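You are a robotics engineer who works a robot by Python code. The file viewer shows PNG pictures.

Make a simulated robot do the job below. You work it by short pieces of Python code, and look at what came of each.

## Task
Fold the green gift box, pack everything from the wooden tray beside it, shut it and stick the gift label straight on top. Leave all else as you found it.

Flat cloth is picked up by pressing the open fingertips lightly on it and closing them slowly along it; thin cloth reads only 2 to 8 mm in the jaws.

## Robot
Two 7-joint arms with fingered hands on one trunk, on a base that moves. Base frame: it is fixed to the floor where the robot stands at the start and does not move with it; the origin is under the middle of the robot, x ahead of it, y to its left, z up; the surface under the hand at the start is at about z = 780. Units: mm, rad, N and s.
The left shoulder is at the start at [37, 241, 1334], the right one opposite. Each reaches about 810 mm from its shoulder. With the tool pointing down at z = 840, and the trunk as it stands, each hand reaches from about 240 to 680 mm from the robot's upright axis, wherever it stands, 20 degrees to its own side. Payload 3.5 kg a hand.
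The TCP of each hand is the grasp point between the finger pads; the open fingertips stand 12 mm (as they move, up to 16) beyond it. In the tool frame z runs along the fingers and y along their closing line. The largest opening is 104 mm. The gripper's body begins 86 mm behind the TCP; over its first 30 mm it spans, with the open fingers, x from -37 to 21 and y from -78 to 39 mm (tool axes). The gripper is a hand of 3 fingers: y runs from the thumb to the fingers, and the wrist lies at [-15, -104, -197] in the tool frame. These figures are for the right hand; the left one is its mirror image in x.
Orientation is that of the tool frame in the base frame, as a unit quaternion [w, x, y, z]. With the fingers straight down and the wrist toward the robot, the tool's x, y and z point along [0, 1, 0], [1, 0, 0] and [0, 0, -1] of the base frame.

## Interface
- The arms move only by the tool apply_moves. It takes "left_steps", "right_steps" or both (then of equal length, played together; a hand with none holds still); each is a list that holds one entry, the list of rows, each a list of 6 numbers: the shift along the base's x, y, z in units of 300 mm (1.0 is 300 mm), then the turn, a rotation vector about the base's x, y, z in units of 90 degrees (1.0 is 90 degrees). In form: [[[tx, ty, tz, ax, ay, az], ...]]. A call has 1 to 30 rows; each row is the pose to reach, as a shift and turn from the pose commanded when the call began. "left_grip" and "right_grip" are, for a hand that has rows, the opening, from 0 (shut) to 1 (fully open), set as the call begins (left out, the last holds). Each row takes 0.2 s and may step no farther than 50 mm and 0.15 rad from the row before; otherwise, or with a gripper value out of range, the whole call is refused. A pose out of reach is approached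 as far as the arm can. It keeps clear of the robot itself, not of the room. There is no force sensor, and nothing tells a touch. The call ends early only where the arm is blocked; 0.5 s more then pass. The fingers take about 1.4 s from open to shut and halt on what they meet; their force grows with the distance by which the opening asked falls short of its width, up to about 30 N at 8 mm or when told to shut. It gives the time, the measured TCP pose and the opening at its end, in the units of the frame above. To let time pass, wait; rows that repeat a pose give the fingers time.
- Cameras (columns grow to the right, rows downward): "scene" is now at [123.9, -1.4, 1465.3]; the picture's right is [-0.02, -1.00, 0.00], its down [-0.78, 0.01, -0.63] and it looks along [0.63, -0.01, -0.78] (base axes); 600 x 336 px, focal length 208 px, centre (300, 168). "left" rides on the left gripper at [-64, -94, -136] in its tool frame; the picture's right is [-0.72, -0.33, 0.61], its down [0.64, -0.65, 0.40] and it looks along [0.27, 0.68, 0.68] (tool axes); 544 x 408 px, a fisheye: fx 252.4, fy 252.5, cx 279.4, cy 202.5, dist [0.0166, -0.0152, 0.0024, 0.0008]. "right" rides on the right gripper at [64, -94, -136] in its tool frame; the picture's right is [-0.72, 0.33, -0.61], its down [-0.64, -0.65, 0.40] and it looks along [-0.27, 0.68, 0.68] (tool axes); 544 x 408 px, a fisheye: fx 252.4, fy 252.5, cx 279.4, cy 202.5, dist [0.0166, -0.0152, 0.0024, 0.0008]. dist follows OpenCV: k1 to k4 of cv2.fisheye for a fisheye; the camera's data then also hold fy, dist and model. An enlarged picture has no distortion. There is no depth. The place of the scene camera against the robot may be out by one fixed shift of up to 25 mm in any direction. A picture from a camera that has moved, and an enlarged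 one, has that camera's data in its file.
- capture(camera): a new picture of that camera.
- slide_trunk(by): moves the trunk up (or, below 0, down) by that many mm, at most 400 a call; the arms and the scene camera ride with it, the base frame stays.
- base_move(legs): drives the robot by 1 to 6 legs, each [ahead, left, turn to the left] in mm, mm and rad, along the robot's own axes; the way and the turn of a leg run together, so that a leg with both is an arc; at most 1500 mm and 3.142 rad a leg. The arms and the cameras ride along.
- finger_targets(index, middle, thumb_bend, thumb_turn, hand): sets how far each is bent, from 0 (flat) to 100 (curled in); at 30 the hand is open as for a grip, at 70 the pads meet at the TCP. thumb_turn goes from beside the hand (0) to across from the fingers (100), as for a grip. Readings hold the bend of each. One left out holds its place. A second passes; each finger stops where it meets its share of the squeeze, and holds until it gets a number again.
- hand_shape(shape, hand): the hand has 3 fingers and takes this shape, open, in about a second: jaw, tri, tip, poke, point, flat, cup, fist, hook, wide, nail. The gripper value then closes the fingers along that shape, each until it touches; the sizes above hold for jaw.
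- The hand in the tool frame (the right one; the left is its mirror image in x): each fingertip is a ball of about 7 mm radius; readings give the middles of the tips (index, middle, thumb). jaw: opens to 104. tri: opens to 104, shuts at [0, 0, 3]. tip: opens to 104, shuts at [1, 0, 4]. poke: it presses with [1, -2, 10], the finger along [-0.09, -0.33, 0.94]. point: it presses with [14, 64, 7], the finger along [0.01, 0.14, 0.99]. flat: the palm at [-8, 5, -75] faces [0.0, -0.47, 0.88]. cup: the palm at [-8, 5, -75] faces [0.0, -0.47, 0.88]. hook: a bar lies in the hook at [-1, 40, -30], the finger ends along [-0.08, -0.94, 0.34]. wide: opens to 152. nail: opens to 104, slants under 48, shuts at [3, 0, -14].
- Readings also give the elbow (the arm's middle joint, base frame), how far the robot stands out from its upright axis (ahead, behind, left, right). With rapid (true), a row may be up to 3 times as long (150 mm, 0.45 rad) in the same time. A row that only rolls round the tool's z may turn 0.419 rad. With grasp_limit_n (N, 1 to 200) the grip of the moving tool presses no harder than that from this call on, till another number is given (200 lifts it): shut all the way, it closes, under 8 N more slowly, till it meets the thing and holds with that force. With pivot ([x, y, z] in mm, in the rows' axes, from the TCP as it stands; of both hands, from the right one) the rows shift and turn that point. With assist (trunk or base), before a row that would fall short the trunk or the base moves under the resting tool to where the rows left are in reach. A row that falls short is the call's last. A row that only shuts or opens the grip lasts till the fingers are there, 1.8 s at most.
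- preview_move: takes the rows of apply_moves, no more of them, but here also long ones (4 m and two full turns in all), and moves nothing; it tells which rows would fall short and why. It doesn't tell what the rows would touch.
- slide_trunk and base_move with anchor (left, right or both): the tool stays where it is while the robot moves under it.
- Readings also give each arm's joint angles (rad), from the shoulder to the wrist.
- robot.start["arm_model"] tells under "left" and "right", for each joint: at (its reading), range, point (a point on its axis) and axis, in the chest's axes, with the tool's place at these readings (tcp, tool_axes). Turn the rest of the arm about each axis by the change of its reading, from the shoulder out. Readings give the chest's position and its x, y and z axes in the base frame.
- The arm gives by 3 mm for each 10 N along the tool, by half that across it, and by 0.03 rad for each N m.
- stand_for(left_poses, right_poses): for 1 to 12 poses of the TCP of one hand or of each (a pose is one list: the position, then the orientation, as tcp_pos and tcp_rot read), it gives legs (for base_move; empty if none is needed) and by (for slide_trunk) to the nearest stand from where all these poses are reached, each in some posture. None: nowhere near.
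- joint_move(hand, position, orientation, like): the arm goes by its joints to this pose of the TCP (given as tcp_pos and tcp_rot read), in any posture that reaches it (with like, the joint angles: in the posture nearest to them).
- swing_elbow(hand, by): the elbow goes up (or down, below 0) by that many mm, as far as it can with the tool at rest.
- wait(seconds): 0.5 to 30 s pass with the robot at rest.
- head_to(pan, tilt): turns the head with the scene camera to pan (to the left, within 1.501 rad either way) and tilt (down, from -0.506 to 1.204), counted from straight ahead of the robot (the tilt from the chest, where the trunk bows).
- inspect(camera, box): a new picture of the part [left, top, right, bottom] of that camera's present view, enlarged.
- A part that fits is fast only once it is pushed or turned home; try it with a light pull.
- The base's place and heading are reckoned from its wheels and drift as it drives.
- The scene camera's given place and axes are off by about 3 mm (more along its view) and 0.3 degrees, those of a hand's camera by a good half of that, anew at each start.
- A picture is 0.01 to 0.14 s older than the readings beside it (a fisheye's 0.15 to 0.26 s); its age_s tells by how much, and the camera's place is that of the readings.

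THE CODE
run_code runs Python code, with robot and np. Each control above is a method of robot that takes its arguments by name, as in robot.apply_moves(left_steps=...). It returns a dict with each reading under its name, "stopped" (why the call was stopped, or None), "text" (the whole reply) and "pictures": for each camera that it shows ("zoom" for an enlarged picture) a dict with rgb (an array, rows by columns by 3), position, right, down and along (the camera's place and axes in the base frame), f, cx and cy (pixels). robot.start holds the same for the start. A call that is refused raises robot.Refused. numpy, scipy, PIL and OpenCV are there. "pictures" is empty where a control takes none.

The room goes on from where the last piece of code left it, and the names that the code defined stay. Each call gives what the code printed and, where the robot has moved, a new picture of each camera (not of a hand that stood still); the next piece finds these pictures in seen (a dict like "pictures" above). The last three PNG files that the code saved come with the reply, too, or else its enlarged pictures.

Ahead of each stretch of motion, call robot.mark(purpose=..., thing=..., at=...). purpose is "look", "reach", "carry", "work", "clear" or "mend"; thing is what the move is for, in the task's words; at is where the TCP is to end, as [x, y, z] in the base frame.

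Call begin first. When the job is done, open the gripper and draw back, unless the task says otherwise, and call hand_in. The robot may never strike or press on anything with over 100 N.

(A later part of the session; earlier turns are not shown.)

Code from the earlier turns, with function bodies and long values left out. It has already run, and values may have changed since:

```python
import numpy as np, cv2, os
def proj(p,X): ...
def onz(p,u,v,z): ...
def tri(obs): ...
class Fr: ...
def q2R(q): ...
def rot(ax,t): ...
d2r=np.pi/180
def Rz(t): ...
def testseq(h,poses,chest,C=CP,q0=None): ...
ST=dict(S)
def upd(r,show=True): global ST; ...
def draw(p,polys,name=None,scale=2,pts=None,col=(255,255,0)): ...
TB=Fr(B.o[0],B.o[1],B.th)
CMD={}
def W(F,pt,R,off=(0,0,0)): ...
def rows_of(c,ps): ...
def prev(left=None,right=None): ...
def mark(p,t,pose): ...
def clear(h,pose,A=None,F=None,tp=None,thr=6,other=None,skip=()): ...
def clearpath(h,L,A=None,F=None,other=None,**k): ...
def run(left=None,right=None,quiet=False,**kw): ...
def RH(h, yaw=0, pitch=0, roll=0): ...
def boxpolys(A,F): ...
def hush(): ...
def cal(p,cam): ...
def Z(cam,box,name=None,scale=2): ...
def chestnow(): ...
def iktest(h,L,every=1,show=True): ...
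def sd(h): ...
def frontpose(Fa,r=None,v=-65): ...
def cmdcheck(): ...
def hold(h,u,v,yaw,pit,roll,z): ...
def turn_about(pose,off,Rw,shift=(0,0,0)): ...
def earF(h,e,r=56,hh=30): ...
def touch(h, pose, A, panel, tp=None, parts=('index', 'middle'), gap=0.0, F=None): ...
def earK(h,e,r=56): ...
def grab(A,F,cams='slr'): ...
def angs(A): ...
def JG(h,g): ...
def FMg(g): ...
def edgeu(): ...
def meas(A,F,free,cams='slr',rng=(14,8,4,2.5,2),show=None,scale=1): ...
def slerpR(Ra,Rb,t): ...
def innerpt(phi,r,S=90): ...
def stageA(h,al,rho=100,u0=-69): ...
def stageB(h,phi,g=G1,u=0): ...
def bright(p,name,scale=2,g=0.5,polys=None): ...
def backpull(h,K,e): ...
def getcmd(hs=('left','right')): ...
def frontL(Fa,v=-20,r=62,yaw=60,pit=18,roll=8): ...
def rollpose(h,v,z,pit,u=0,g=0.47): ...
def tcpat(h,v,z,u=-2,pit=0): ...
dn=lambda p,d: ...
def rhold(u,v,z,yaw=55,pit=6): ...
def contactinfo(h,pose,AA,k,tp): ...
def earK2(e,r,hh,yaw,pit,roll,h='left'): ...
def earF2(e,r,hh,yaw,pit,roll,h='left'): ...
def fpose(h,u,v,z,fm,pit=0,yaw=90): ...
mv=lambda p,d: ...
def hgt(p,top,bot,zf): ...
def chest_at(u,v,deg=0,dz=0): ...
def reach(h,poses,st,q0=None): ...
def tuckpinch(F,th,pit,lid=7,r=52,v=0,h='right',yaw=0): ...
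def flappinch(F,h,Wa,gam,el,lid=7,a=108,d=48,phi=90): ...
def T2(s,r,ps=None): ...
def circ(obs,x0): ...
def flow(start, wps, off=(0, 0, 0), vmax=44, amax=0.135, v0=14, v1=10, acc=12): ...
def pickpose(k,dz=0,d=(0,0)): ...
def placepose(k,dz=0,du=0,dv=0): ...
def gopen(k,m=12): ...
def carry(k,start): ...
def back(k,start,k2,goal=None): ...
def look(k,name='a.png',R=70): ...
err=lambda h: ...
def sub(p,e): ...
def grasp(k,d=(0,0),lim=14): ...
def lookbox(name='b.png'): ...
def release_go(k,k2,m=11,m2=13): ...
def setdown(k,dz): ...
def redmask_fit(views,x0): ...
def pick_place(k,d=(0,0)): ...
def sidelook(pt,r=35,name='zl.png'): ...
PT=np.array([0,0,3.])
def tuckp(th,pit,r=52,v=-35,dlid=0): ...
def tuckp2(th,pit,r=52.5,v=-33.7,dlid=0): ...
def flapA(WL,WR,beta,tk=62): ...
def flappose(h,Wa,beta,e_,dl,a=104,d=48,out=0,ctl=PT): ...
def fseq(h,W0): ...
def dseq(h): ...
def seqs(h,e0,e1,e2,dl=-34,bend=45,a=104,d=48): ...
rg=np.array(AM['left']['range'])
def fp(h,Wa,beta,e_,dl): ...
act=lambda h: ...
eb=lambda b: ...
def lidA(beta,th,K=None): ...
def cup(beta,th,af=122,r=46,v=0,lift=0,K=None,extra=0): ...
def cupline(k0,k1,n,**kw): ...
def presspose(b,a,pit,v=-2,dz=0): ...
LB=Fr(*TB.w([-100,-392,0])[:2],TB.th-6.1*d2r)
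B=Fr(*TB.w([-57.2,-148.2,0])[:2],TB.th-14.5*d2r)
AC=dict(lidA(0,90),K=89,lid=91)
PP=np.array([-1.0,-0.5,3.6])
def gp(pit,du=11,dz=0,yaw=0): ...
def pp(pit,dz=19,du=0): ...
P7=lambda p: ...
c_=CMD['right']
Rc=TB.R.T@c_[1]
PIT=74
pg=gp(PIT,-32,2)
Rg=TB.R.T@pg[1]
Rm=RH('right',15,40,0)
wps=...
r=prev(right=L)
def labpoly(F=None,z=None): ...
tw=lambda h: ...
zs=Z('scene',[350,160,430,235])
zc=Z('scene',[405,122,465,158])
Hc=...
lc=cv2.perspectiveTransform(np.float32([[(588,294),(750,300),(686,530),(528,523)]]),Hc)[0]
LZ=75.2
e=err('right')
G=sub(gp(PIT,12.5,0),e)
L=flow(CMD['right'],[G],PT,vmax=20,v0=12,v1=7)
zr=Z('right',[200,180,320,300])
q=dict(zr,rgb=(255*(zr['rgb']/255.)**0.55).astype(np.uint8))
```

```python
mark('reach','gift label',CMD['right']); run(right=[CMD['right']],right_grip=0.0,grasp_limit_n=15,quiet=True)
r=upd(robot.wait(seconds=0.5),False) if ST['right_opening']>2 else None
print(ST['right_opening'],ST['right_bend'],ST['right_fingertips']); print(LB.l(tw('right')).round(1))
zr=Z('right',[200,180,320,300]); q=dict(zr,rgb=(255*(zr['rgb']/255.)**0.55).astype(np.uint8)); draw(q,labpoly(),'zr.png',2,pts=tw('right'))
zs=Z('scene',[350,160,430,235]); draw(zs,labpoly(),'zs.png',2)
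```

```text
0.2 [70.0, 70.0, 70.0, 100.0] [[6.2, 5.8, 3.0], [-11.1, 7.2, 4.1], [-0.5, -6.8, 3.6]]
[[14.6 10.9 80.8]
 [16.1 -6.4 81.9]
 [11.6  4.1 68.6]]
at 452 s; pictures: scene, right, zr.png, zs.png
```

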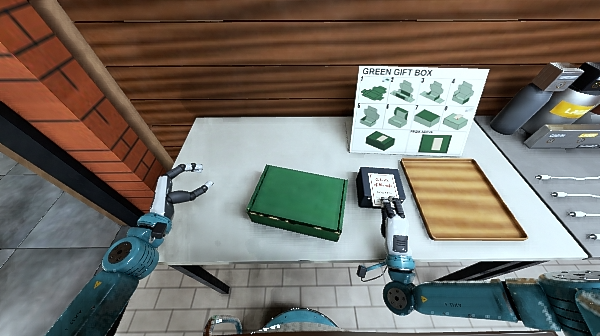

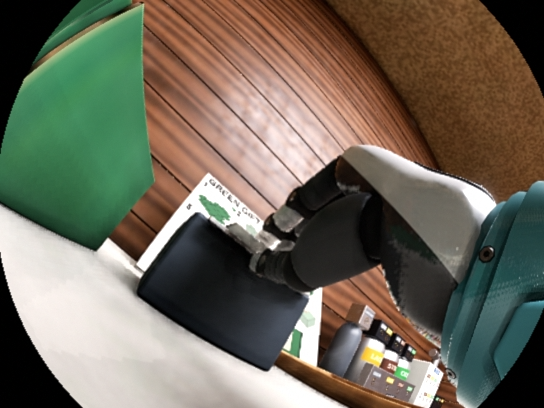

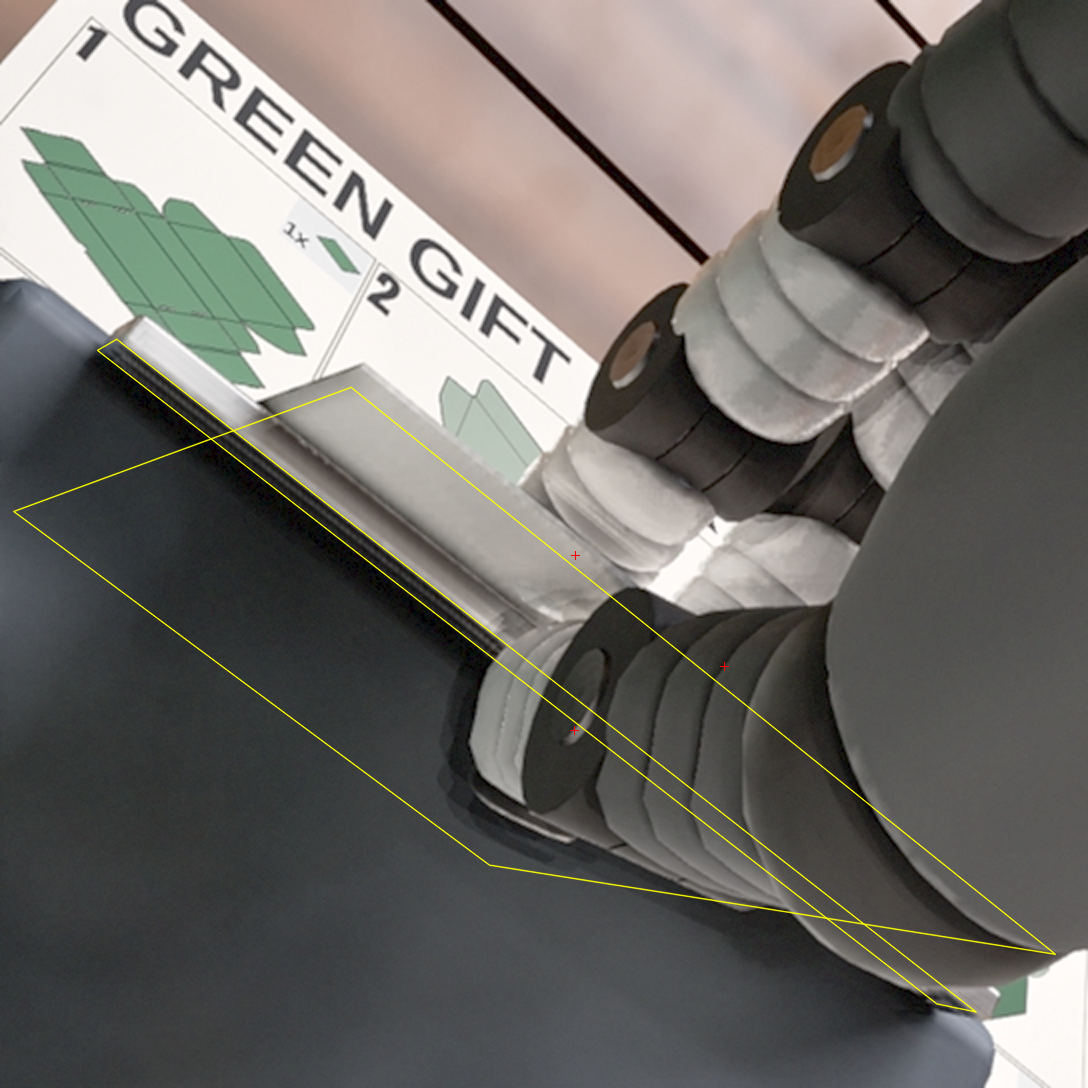

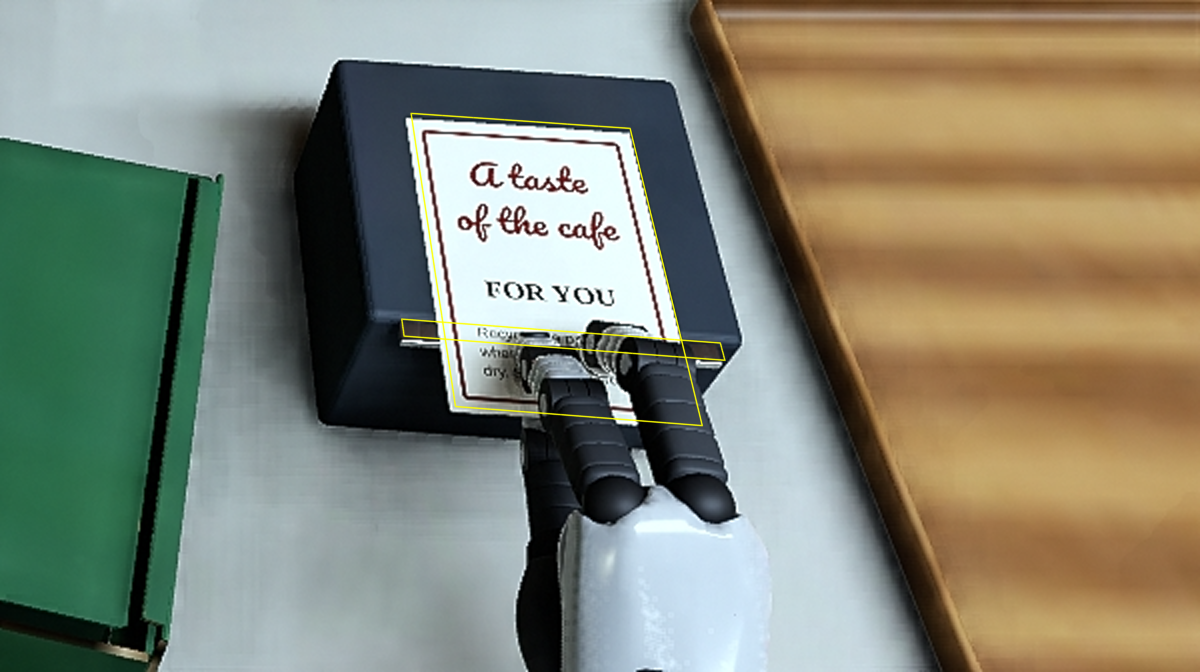

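```python
c0=CMD['right']; P0=c0[0]+c0[1]@PP; piv=P0+LB.R@[102,0,0]
def peel(deg,up=0,back=0):
    Rr=rot(LB.R@[0,1,0],deg*d2r); return (piv+Rr@(c0[0]-piv)+[0,0,up]-LB.R@[back,0,0],Rr@c0[1])
L=[peel(2),peel(5),peel(8,2,1),peel(10,7,2),peel(11,15,3),peel(11,24,4)]
for p in L: print(LB.l(p[0]+p[1]@PP).round(1),round(np.degrees(np.arccos(-p[1][2,2])),1))
r=prev(right=L)
if 'every row is in reach' in r['text']:
    mark('carry','gift label',L[-1]); run(right=L)
    zr=Z('right',[130,170,320,360]); bright(zr,'zr.png',2,0.55)
    zs=Z('scene',[350,155,430,235]); draw(zs,labpoly(),'zs.png',2)
    zl=Z('left',[500,280,544,350]); bright(zl,'zl.png',1.5,0.8)
```

```text
[13.5  2.  78.4] 72.0
[13.8  2.  83.8] 69.0
[13.4  2.  91.1] 66.0
[13.   2.  99.6] 64.0
[ 12.3   2.  109.3] 63.0
[ 11.3   2.  118.3] 63.0
6 rows; every row is in reach
right fingertips at the last pose, as now bent (base frame): [[583.0, -91.0, 903.0], [580.0, -108.0, 904.0], [576.0, -96.0, 891.0]]
right tcp [  27.2 -242.8  120.3] err [-0.1 -0.3 -0.1] 0.009 tips [[32.1, -238.9, 122.1], [34.8, -253.0, 122.4], [26.6, -243.5, 114.4]] open 0.2 bend [71.0, 71.0, 71.0, 100.0] q [0.62, 0.92, -1.71, 1.99, -1.29, -1.62, 2.06] elbow [-178. -521.  273.]
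at 453 s; pictures: scene, right, zr.png, zs.png, zl.png
```

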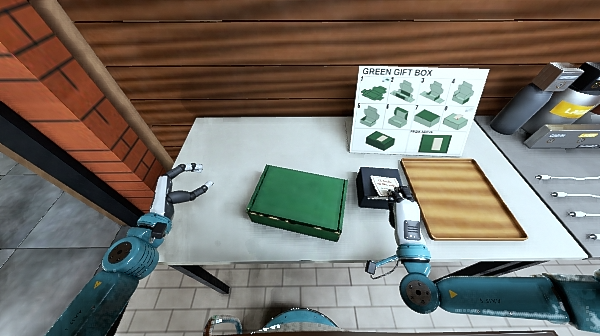

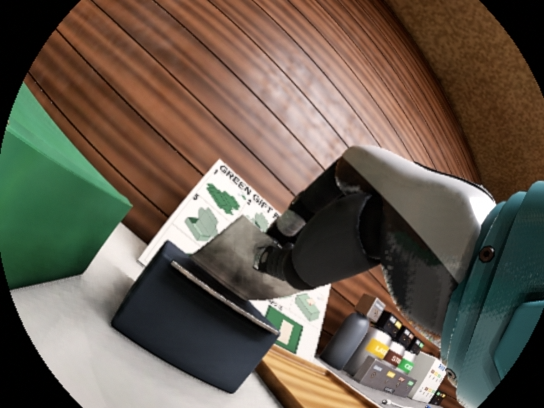

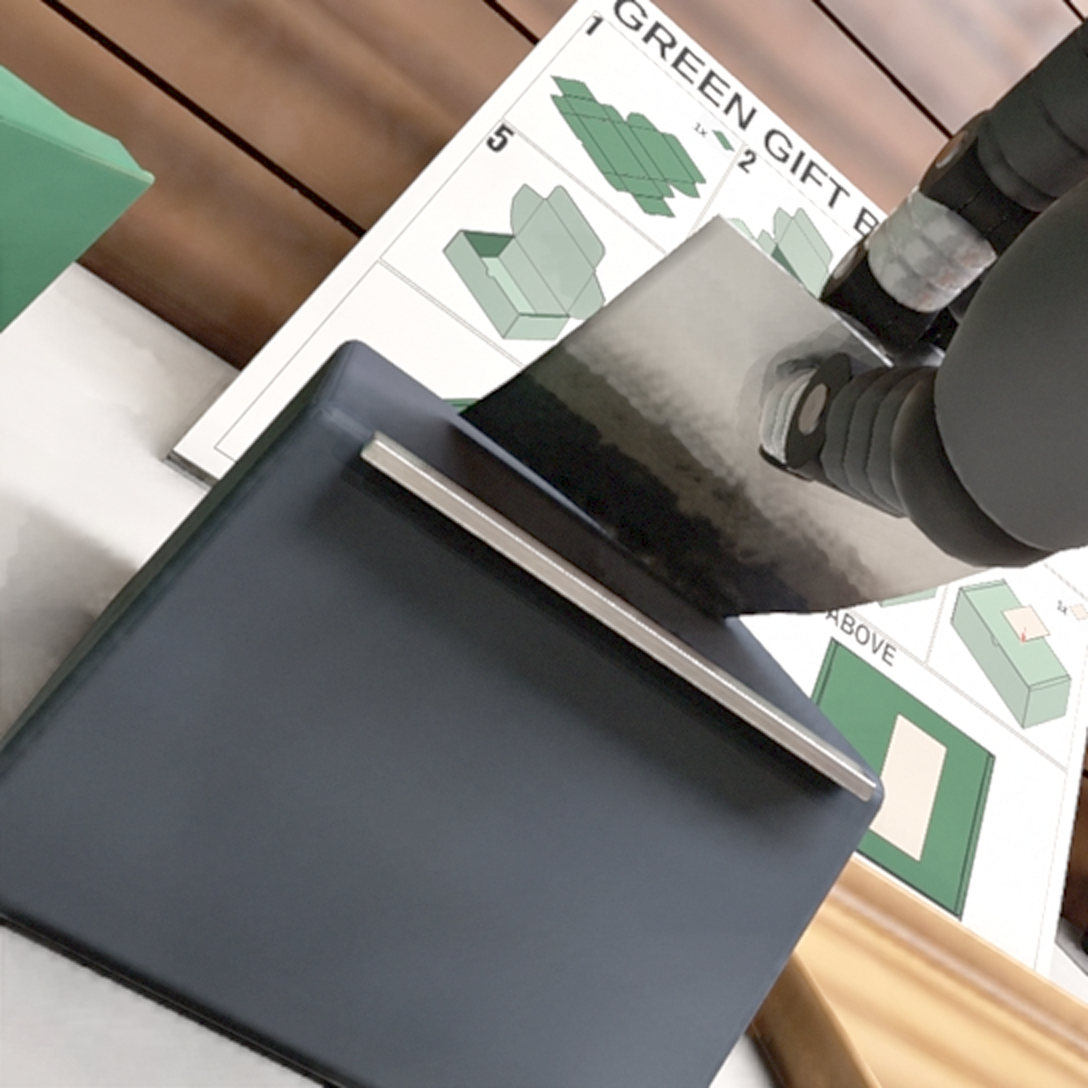

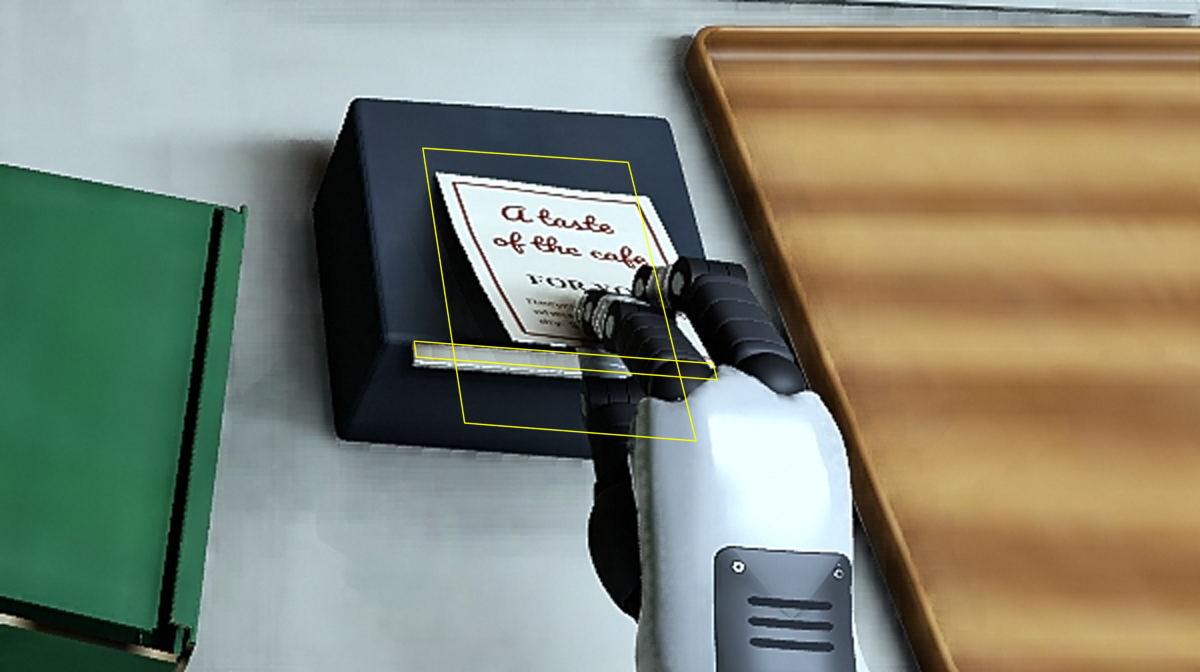

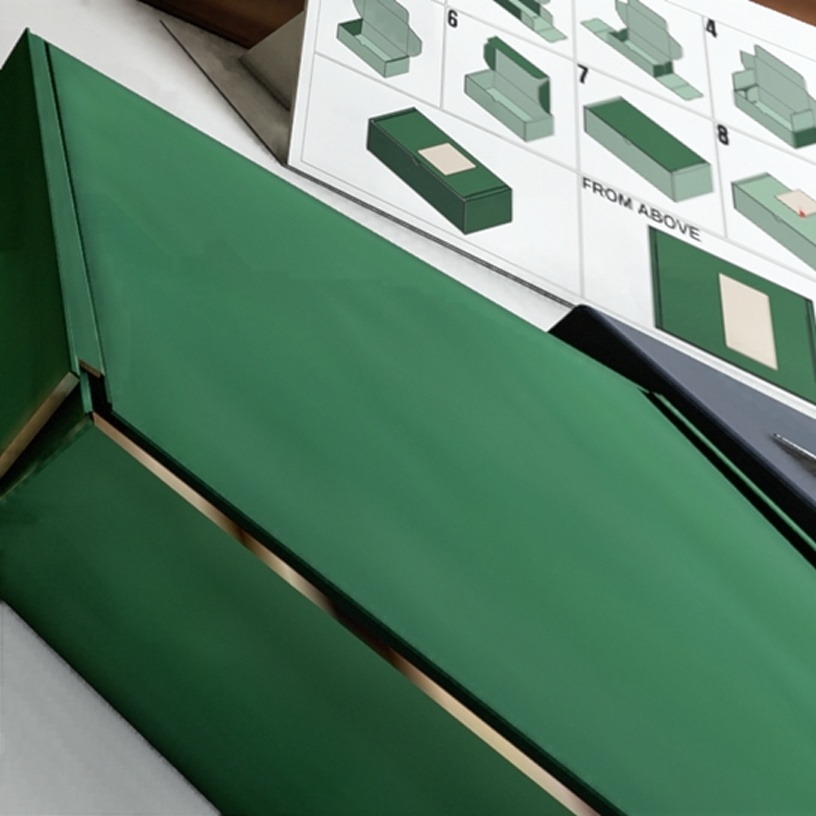

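```python
c_=CMD['right']
def hp(u,z,pit,v=-19.7,yaw=0,roll=0): return W(B,[u,v,z],RH('right',yaw,pit,roll),PP)
hov=hp(-30,195,76)
Lc=flow(c_,[W(LB,[14,4,192],RH('right',0,70,0),PP)+(40,),hov],PP,vmax=30,amax=0.1,v0=10,v1=9)
Ll=flow(hov,[hp(-44,100,76),hp(-80,100,76)],PP,vmax=30)
iktest('right',Lc+Ll,every=2); prev(right=Lc+Ll)
for dv,du in[(80,0),(130,0),(100,-60)]:
    sh=TB.R@[du,dv,0]; print(dv,du); L2=[(p[0]-sh,p[1]) for p in Lc[4:]+Ll]; L2=flow(c_,[Lc[3],L2[len(Lc)-5]],PP,vmax=30)+L2[len(Lc)-4:]; prev(right=L2)
```

```text
0 [ 0.3  0.9 -1.3  2.  -1.4 -1.4  2. ] 0 0.0 [-221. -536.  256.]
2 [ 0.2  0.9 -1.1  2.1 -1.5 -1.4  1.9] 0 0.0 [-248. -534.  242.]
4 [ 0.1  0.6 -1.   2.1 -1.6 -1.3  1.7] 0 0.0 [-277. -478.  193.]
6 [ 0.1  0.4 -1.   2.  -1.8 -1.3  1.6] 0 0.0 [-296. -414.  164.]
8 [ 0.1  0.2 -1.1  1.8 -1.9 -1.3  1.6] 0 0.0 [-300. -352.  152.]
10 [ 0.2  0.  -1.2  1.6 -1.9 -1.4  1.6] 0 0.0 [-296. -310.  153.]
12 [ 0.2  0.  -1.2  1.5 -1.9 -1.5  1.7] 0 0.0 [-298. -306.  153.]
14 [ 0.2 -0.  -1.2  1.2 -1.9 -1.6  1.9] 0 0.0 [-301. -290.  154.]
16 [ 0.1 -0.  -1.2  1.3 -2.  -1.6  1.9] 0 0.0 [-323. -292.  153.]
17 rows; every row is in reach
right fingertips at the last pose, as now bent (base frame): [[556.0, 154.0, 883.0], [551.0, 141.0, 883.0], [551.0, 152.0, 874.0]]
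80 0
14 rows; every row is in reach
right fingertips at the last pose, as now bent (base frame): [[548.0, 74.0, 883.0], [543.0, 61.0, 883.0], [542.0, 73.0, 874.0]]
130 0
12 rows; every row is in reach
right fingertips at the last pose, as now bent (base frame): [[542.0, 24.0, 883.0], [538.0, 11.0, 883.0], [537.0, 23.0, 874.0]]
100 -60
14 rows; every row is in reach
right fingertips at the last pose, as now bent (base frame): [[605.0, 48.0, 883.0], [600.0, 35.0, 883.0], [600.0, 47.0, 874.0]]
at 453 s; pictures: scene
```

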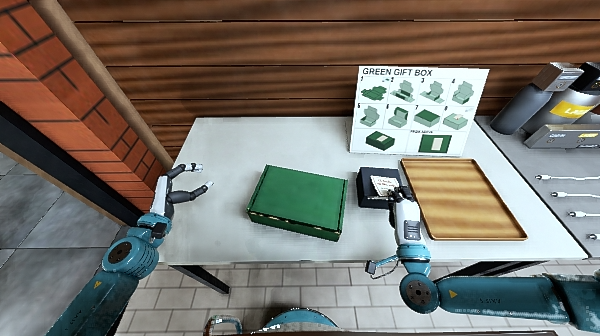

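```python
for sh in(20,45,70,100):
    L2=Lc+flow(hov,[hp(-30-sh,195,76),hp(-44-sh,100,76),hp(-80-sh,100,76)],PP,vmax=30); print(sh,end=' '); r=robot.preview_move(right_steps=[rows_of(CMD['right'],L2[:30])]); print(len(L2),len(Lc),r['text'].split('\n')[0])
```

```text
20 17 11 every row is in reach
45 18 11 every row is in reach
70 19 11 every row is in reach
100 20 11 right hand would fall short: row 14, 15, 16, 19, 20 (row 14: the arm would meet the robot's body; short by 16.0 mm and 0.0 rad; no clear posture reaches the last pose from here; it does with the base -71.0 mm ahead and 71.0 to the left; with assist the robot looks for a place from which the rows are in reach)
at 453 s; pictures: scene
```

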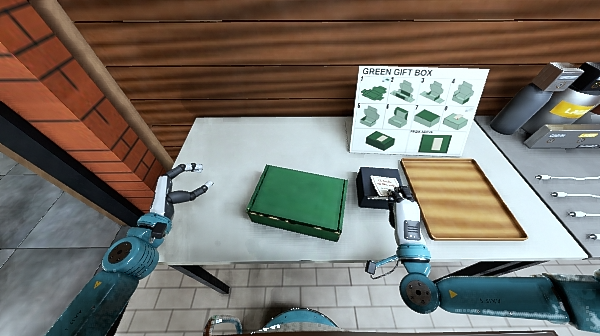

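```python
cl_=CMD['left']; best=None
for yw,pt in[(75,25),(60,25),(60,35),(75,35),(45,30)]:
    lw=W(B,[30,80,140],RH('left',yw,pt,0),PT)
    LL=flow(cl_,[(B.w([-10,190,175]),slerpR(cl_[1],lw[1],0.5),50),lw],PT,vmax=30,amax=0.125,v0=10,v1=9); o=iktest('left',LL,show=False); Q=np.array([x[0] for x in o]); m=np.minimum(Q-rg[:,0],rg[:,1]-Q).min(0)
    pr=W(B,[35,-20,88],RH('left',yw,pt,0),PT); o2=testseq('left',[lw,pr],*chestnow(),Q[-1])
    print(yw,pt,len(LL),round(max(x[1] for x in o),1),m.round(2),Q[-1].round(1),o2[-1][0].round(1),B.l(o2[-1][3]).round(),clear('left',pr,AC,B,tp=JG('left',0),thr=25,other=(hp(-44,100,76),JG('right',0)),skip=('lid',)))
```

```text
75 25 17 0.0 [0.9 0.9 1.2 0.6 2.  1.1 0.8] [ 1.2  0.7 -1.4  1.3 -0.8  0.9  1.7] [ 1.1  0.4 -1.5  1.3 -0.9  0.7  1.8] [-228.  292.  307.] {}
60 25 15 0.0 [0.9 0.9 0.9 0.6 2.1 1.6 0.8] [ 1.4  0.8 -1.7  1.6 -0.7  0.4  1.9] [ 1.3  0.5 -1.8  1.5 -0.8  0.2  1.9] [-224.  317.  347.] {}
60 35 14 0.0 [0.9 0.9 1.2 0.6 2.1 1.5 0.8] [ 1.   0.8 -1.3  1.5 -0.7  0.5  1.7] [ 1.   0.5 -1.4  1.5 -0.8  0.3  1.7] [-269.  314.  282.] {}
75 35 16 0.0 [0.9 0.9 1.4 0.6 2.1 1.  0.8] [ 1.   0.6 -1.2  1.3 -0.7  1.   1.6] [ 1.   0.4 -1.3  1.2 -0.8  0.8  1.5] [-248.  283.  274.] {}
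45 30 13 0.0 [0.9 0.9 0.8 0.5 2.2 2.  0.8] [ 1.4  0.8 -1.8  1.8 -0.2 -0.   1.4] [ 1.1  0.6 -1.7  1.7 -0.1 -0.2  1.3] [-253.  327.  314.] {'thumb/o_index': 29.3, 'cam/o_index': 25.0, 'cam/o_palm': 23.6}
at 453 s; pictures: none, as the robot has not moved
```

```python
lw=W(B,[30,80,140],RH('left',62,22,0),PT)
LL=flow(cl_,[(B.w([-10,190,175]),slerpR(cl_[1],lw[1],0.5),50),lw],PT,vmax=30,amax=0.125,v0=10,v1=9)
Lc=flow(c_,[W(LB,[14,4,192],RH('right',0,70,0),PP)+(40,),hov],PP,vmax=24,amax=0.1,v0=9,v1=7,acc=6); print(len(LL),len(Lc))
clearpath('left',LL,AC,B,tp=JG('left',0.3),thr=20,other=(hov,JG('right',0)))
r=prev(left=LL,right=Lc)
if 'every row is in reach' in r['text']:
    mark('carry','gift label',hov); run(left=LL,right=Lc,left_grip=0.0)
    ZS=Z('scene',[255,150,345,230]); draw(ZS,None,'zs.png',2)
    ZR=Z('right',[120,170,340,390]); bright(ZR,'zr.png',2,0.7)
```

```text
15 14
left clearance {}
15 rows; every row is in reach
left fingertips at the last pose, as now bent (base frame): [[688.0, 180.0, 929.0], [705.0, 183.0, 929.0], [688.0, 230.0, 910.0]]
right fingertips at the last pose, as now bent (base frame): [[603.0, 136.0, 978.0], [598.0, 123.0, 978.0], [598.0, 135.0, 969.0]]
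left tcp [ 32.   80.6 141.7] err [ 2.5 -0.4 -1.1] 0.009 tips [[29.1, 74.3, 139.4], [42.8, 84.2, 139.3], [30.0, 84.4, 138.5]] open 0.1 bend [71.0, 72.0, 71.0, 100.0] q [0.78, 0.56, -0.76, 1.56, -1.57, 0.99, 2.25] elbow [-300.  318.  259.]
right tcp [-33.3 -17.7 196.4] err [0. 1. 0.] 0.009 tips [[-28.8, -12.4, 199.3], [-27.9, -28.9, 199.7], [-32.7, -18.2, 190.5]] open 0.2 bend [70.0, 71.0, 71.0, 100.0] q [0.48, 0.12, -1.5, 1.66, -1.59, -1.72, 1.51] elbow [-215. -311.  172.]
at 457 s; pictures: scene, right, left, zs.png, zr.png
```

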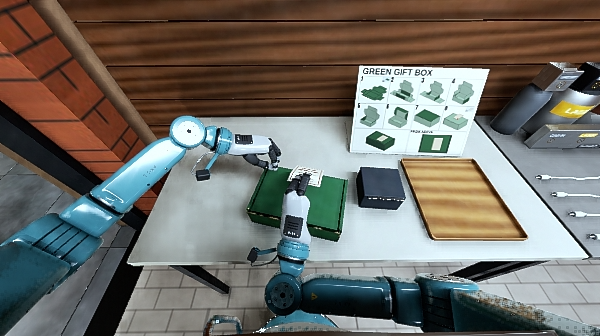

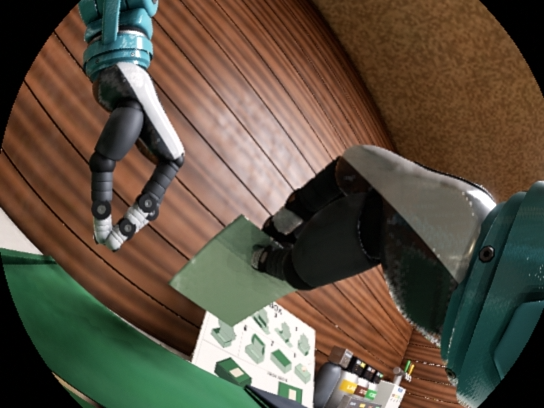

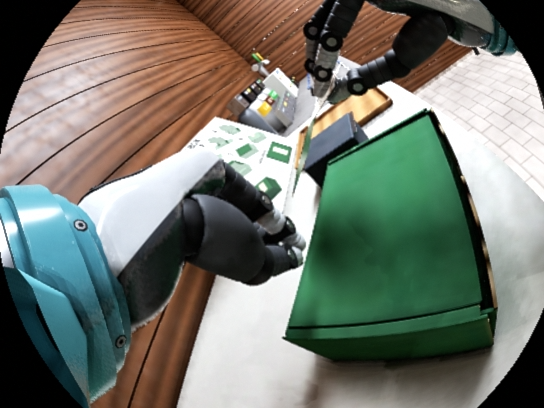

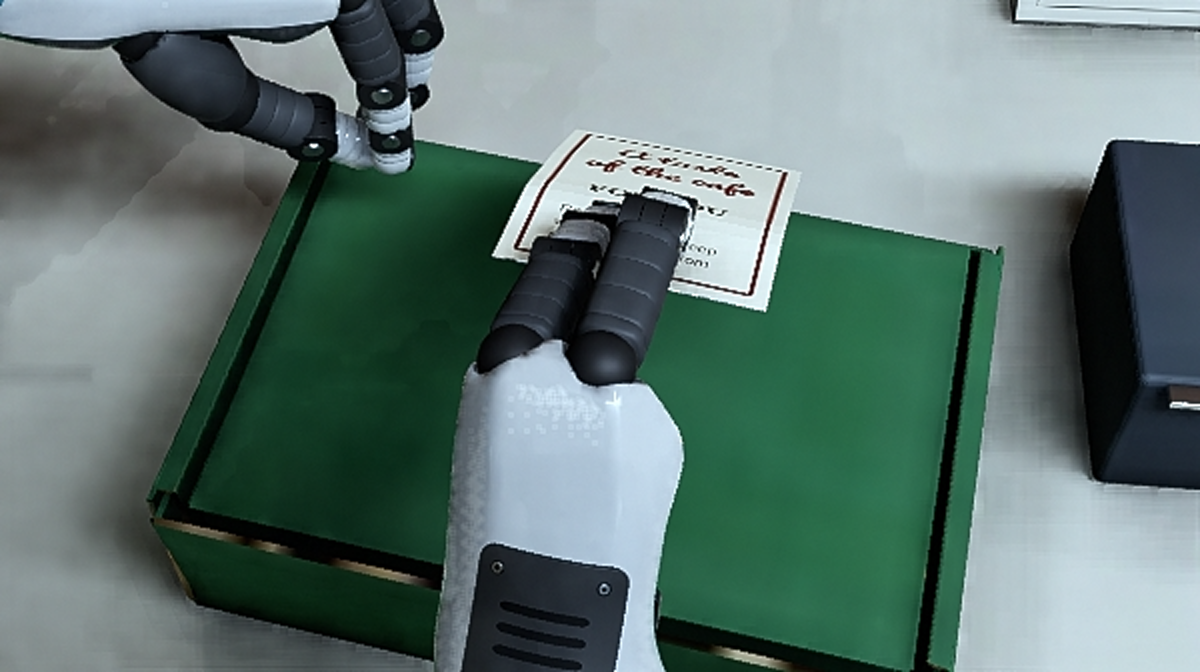

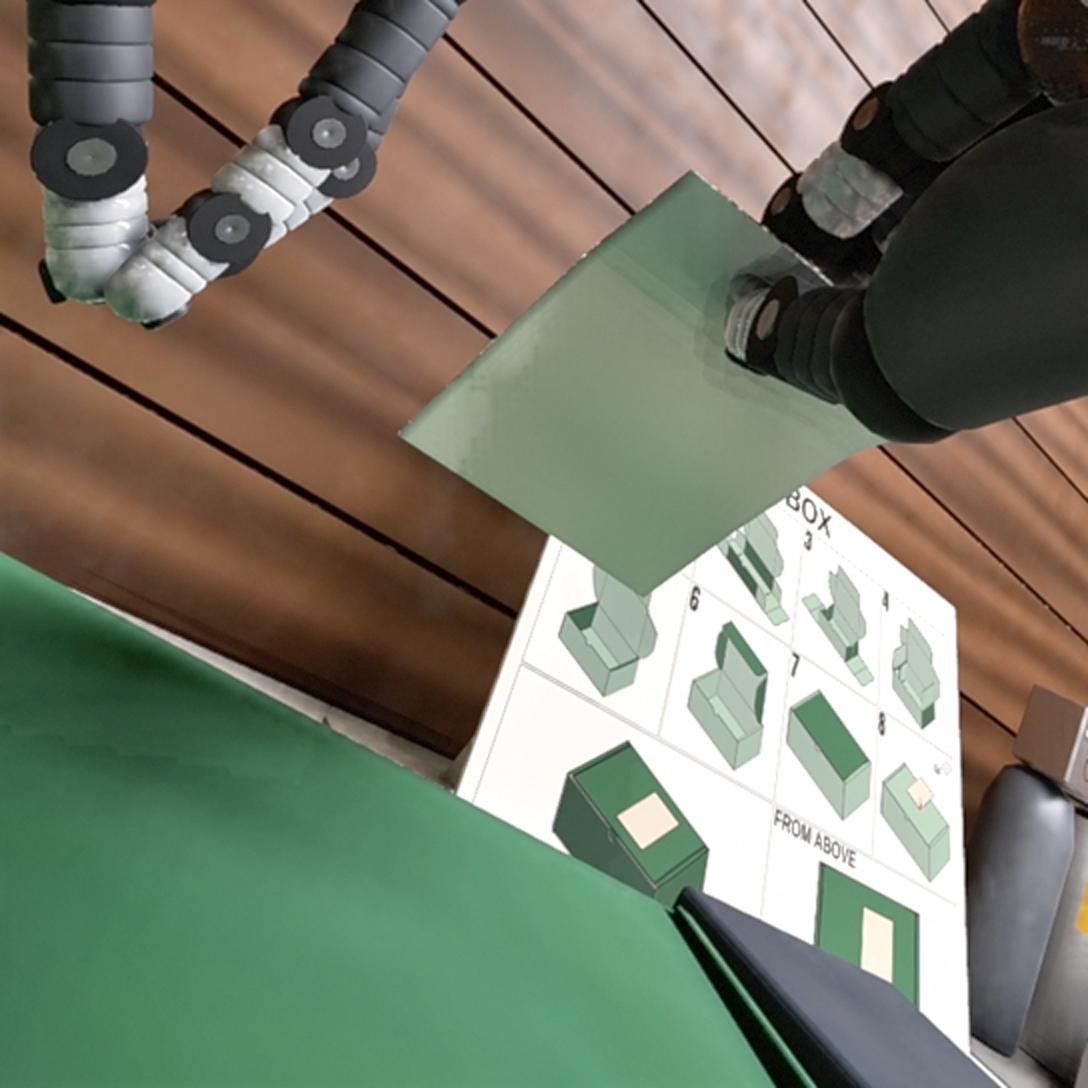

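```python
ZL=Z('left',[260,40,380,230]); bright(ZL,'zl.png',2,0.8)
for k,o in {'FL':[(ZS,577,130),(ZR,398,433)],'FR':[(ZS,801,171),(ZR,643,596)],'NL':[(ZS,491,257),(ZR,692,170)]}.items():
    X,rs=tri([(p,u/2,v/2) for p,u,v in o]); print(k,B.l(X).round(1),np.round(rs,1))
A6,B6=meas(dict(AC,F=85.7),B,['u','v','th','K'],'slr',rng=(4,3,2.5,2),show='m.png',scale=2)
ZL2=Z('left',[270,90,510,370]); draw(ZL2,boxpolys(A6,B6),'zl2.png',2)
```

```text
FL [ 50.4  18.2 142. ] [0.3 0.3]
FR [ 51.  -57.3 141.3] [0.1 0.1]
NL [-45.6  17.8 200.9] [0. 0.]
fit n 371 med 1.03 delta {'u': -0.44, 'v': -1.92, 'th': 0.16, 'K': -5.41} | pose in TB [ -58.1 -150. ] -14.34 {'K': 83.6, 'lid': 91.0, 'KeR': 90.0, 'WR': 90.0, 'F': 85.7, 'SR': 90.0, 'BR': 90.0, 'IR': 90.0, 'FeL': 90.0, 'FeR': 90.0, 'KeL': 90.0, 'WL': 90.0, 'SL': 90.0, 'BL': 90.0, 'IL': 90.0, 'tuck': 90.0} {'KeL': 23, 'SL': 21, 'base': 63, 'F': 60, 'tuck': 4, 'FeL': 6, 'FeR': 6, 'SR': 9, 'IR': 1, 'K': 63, 'lid': 99, 'WR': 9, 'WL': 3, 'IL': 3, 'KeR': 1}
at 457 s; pictures: zl.png, m.png, zl2.png
```

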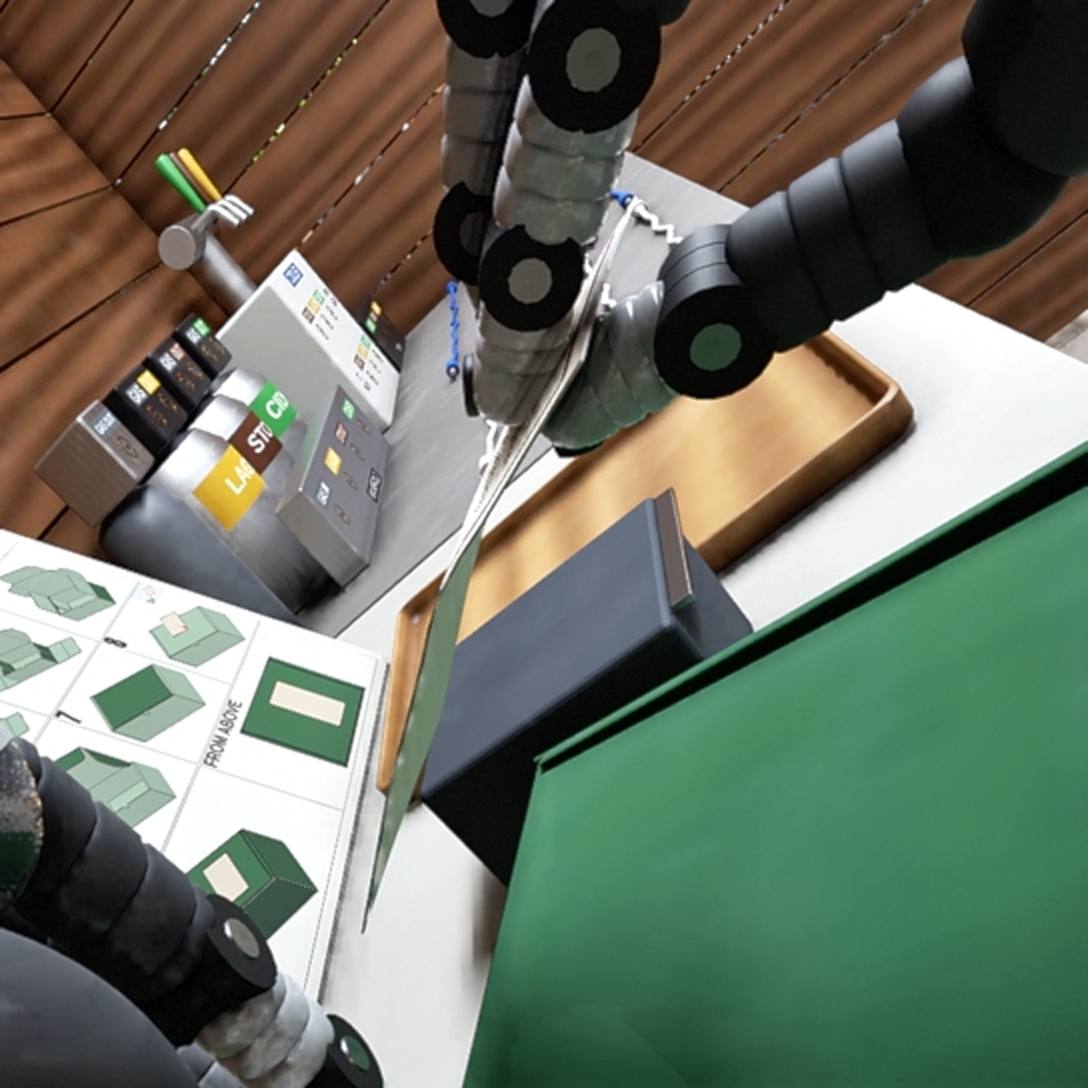

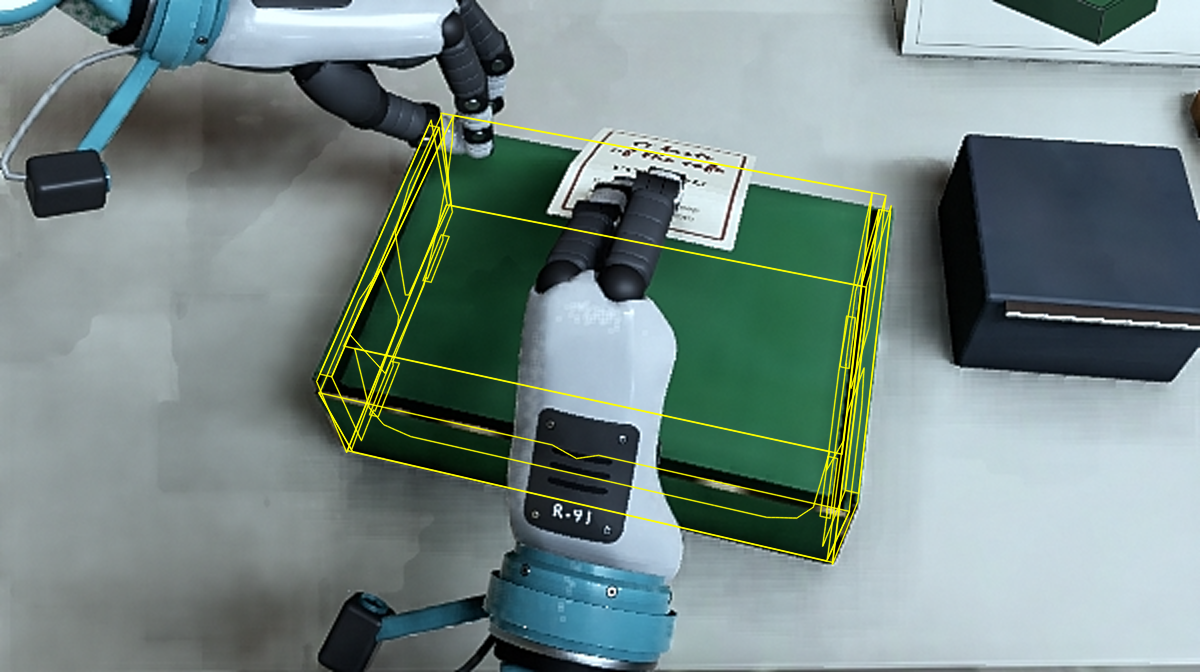

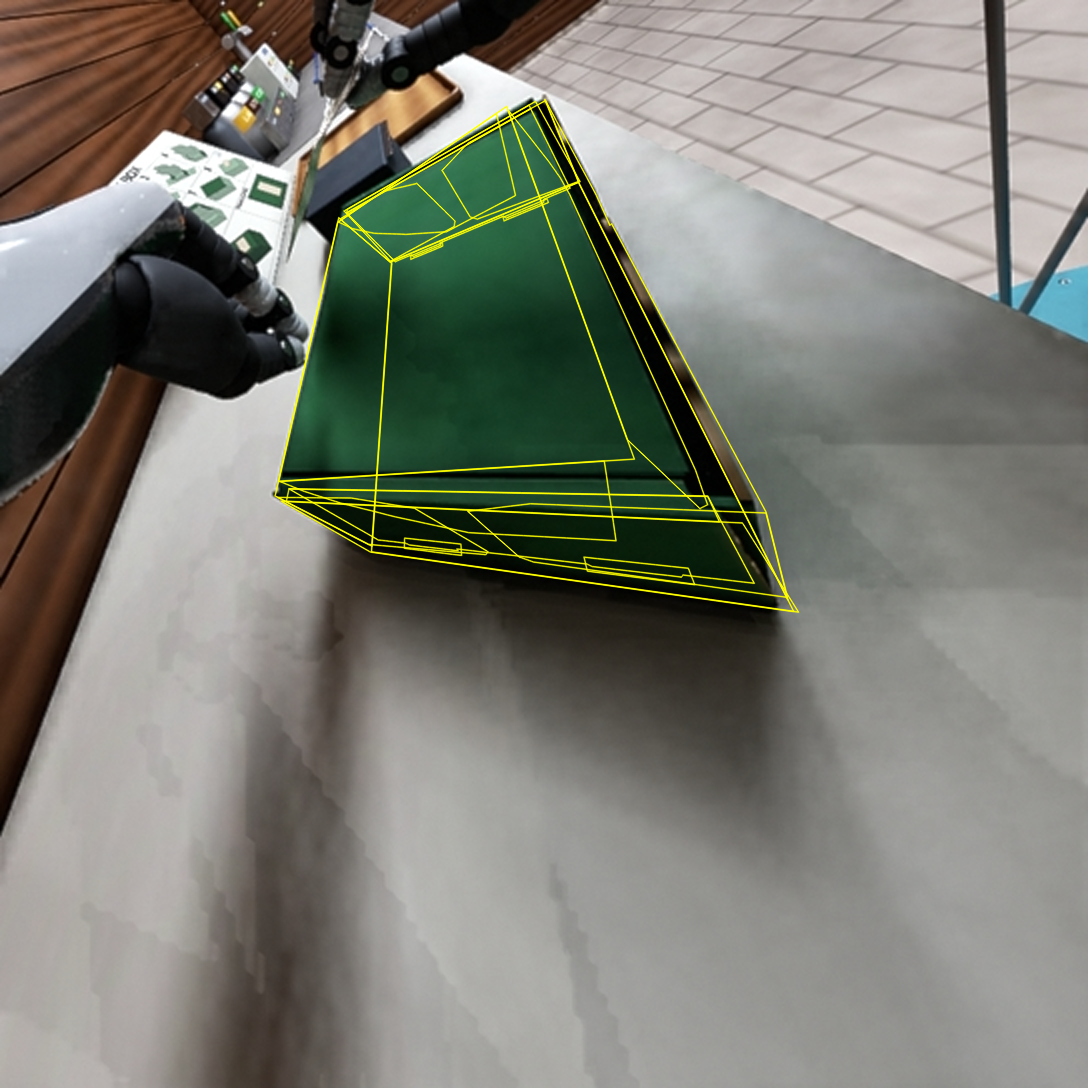

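```python
def edgeprof(p,F,z,a0,a1,nrm,half=6,n=40,polar=0):
    # strongest gradient across the line a0->a1 (F coords, height z); returns points in F
    g=cv2.GaussianBlur(np.asarray(p['rgb']).astype(np.float32).mean(2),(0,0),0.7); out=[]
    from scipy.ndimage import map_coordinates as mc
    s=np.arange(-half,half,0.1)
    for t in np.linspace(0,1,n):
        c=np.array(a0)*(1-t)+np.array(a1)*t; P=np.array([F.w([*(c+k*np.array(nrm)),z]) for k in s]); uv=proj(p,P)
        if uv.min()<1 or uv[:,0].max()>g.shape[1]-2 or uv[:,1].max()>g.shape[0]-2: continue
        d=np.gradient(mc(g,[uv[:,1]-0.5,uv[:,0]-0.5],order=1)); d=np.abs(d) if polar==0 else d*polar; i=d.argmax(); out.append(c+s[i]*np.array(nrm))
    return np.array(out)
for nm,pts in {'back':[(413,139),(540,163),(793,212),(975,247)],'frontlid':[(188,507),(440,562),(660,617),(923,668)],'left':[(300,165),(148,497)],'right':[(1003,255),(952,672)]}.items():
    print(nm,[B.l(onz(ZS,u/2,v/2,780+80.5))[:2].round(1).tolist() for u,v in pts])
ZB=Z('scene',[235,150,365,250])
for nm,a0,a1,nr,ax in(('backL',(83,25),(83,55),(1,0),0),('backR',(83,-112),(83,-75),(1,0),0),('left',(-70,130),(40,130),(0,1),1),('right',(-70,-130),(70,-130),(0,-1),1)):
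    Q=edgeprof(ZB,B,80.5,a0,a1,nr,polar=1); f=np.polyfit(Q[:,1-ax],Q[:,ax],1); print(nm,Q[:,ax].mean().round(2),np.degrees(f[0]).round(2),np.std(Q[:,ax]-np.polyval(f,Q[:,1-ax])).round(2))
hush()
```

```text
back [[80.8, 89.6], [80.8, 40.2], [80.2, -55.1], [79.9, -121.1]]
frontlid [[-82.1, 114.5], [-81.5, 30.3], [-83.3, -40.9], [-80.7, -121.6]]
left [[59.1, 126.7], [-81.7, 128.4]]
right [[78.7, -131.2], [-80.0, -130.3]]
backL 81.46 -8.12 2.59
backR 80.17 0.22 0.24
left 128.1 -0.18 0.22
right -130.5 0.77 1.77
at 457 s; pictures: none, as the robot has not moved
```

```python
B=Fr(*B.w([-0.8,-1.3,0])[:2],B.th-0.3*d2r); AC=dict(AC,K=90.5,lid=89.5)
Xf=np.mean([tri([(ZS,577/2,130/2),(ZR,398/2,433/2)])[0],tri([(ZS,801/2,171/2),(ZR,643/2,596/2)])[0]],0)
c_=CMD['right']; Rr=Rz(-0.6); tgt=B.w([57.3,-19.7,80.5+7])
P1=(tgt+Rr@(c_[0]-Xf),Rr@c_[1]); print(B.l(Xf).round(1),B.l(P1[0]+P1[1]@PP).round(1))
L=flow(c_,[P1],PP,vmax=18,v0=9,v1=6,acc=6); print(len(L))
lw2=W(B,[40,50,118],RH('left',62,22,0),PT); LL=flow(CMD['left'],[lw2],PT,vmax=12,v0=8,v1=6,acc=5)
mark('carry','gift label',P1); run(right=L)
ZS=Z('scene',[255,150,345,230]); draw(ZS,None,'zs.png',2)
ZR=Z('right',[120,170,340,390]); bright(ZR,'zr.png',2,0.7)
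ZL=Z('left',[270,100,400,270]); bright(ZL,'zl.png',2,0.8)
```

```text
[ 51.6 -18.  141.7] [-23.4 -19.4 140.8]
5
right tcp [-26.1 -17.4 142. ] err [ 0.6  1.  -0.2] 0.008 tips [[-21.6, -12.1, 144.9], [-20.8, -28.6, 145.3], [-25.5, -17.9, 136.1]] open 0.2 bend [70.0, 71.0, 71.0, 100.0] q [0.46, 0.08, -1.52, 1.42, -1.58, -1.76, 1.7] elbow [-220. -299.  169.]
at 458 s; pictures: scene, right, zs.png, zr.png, zl.png
```

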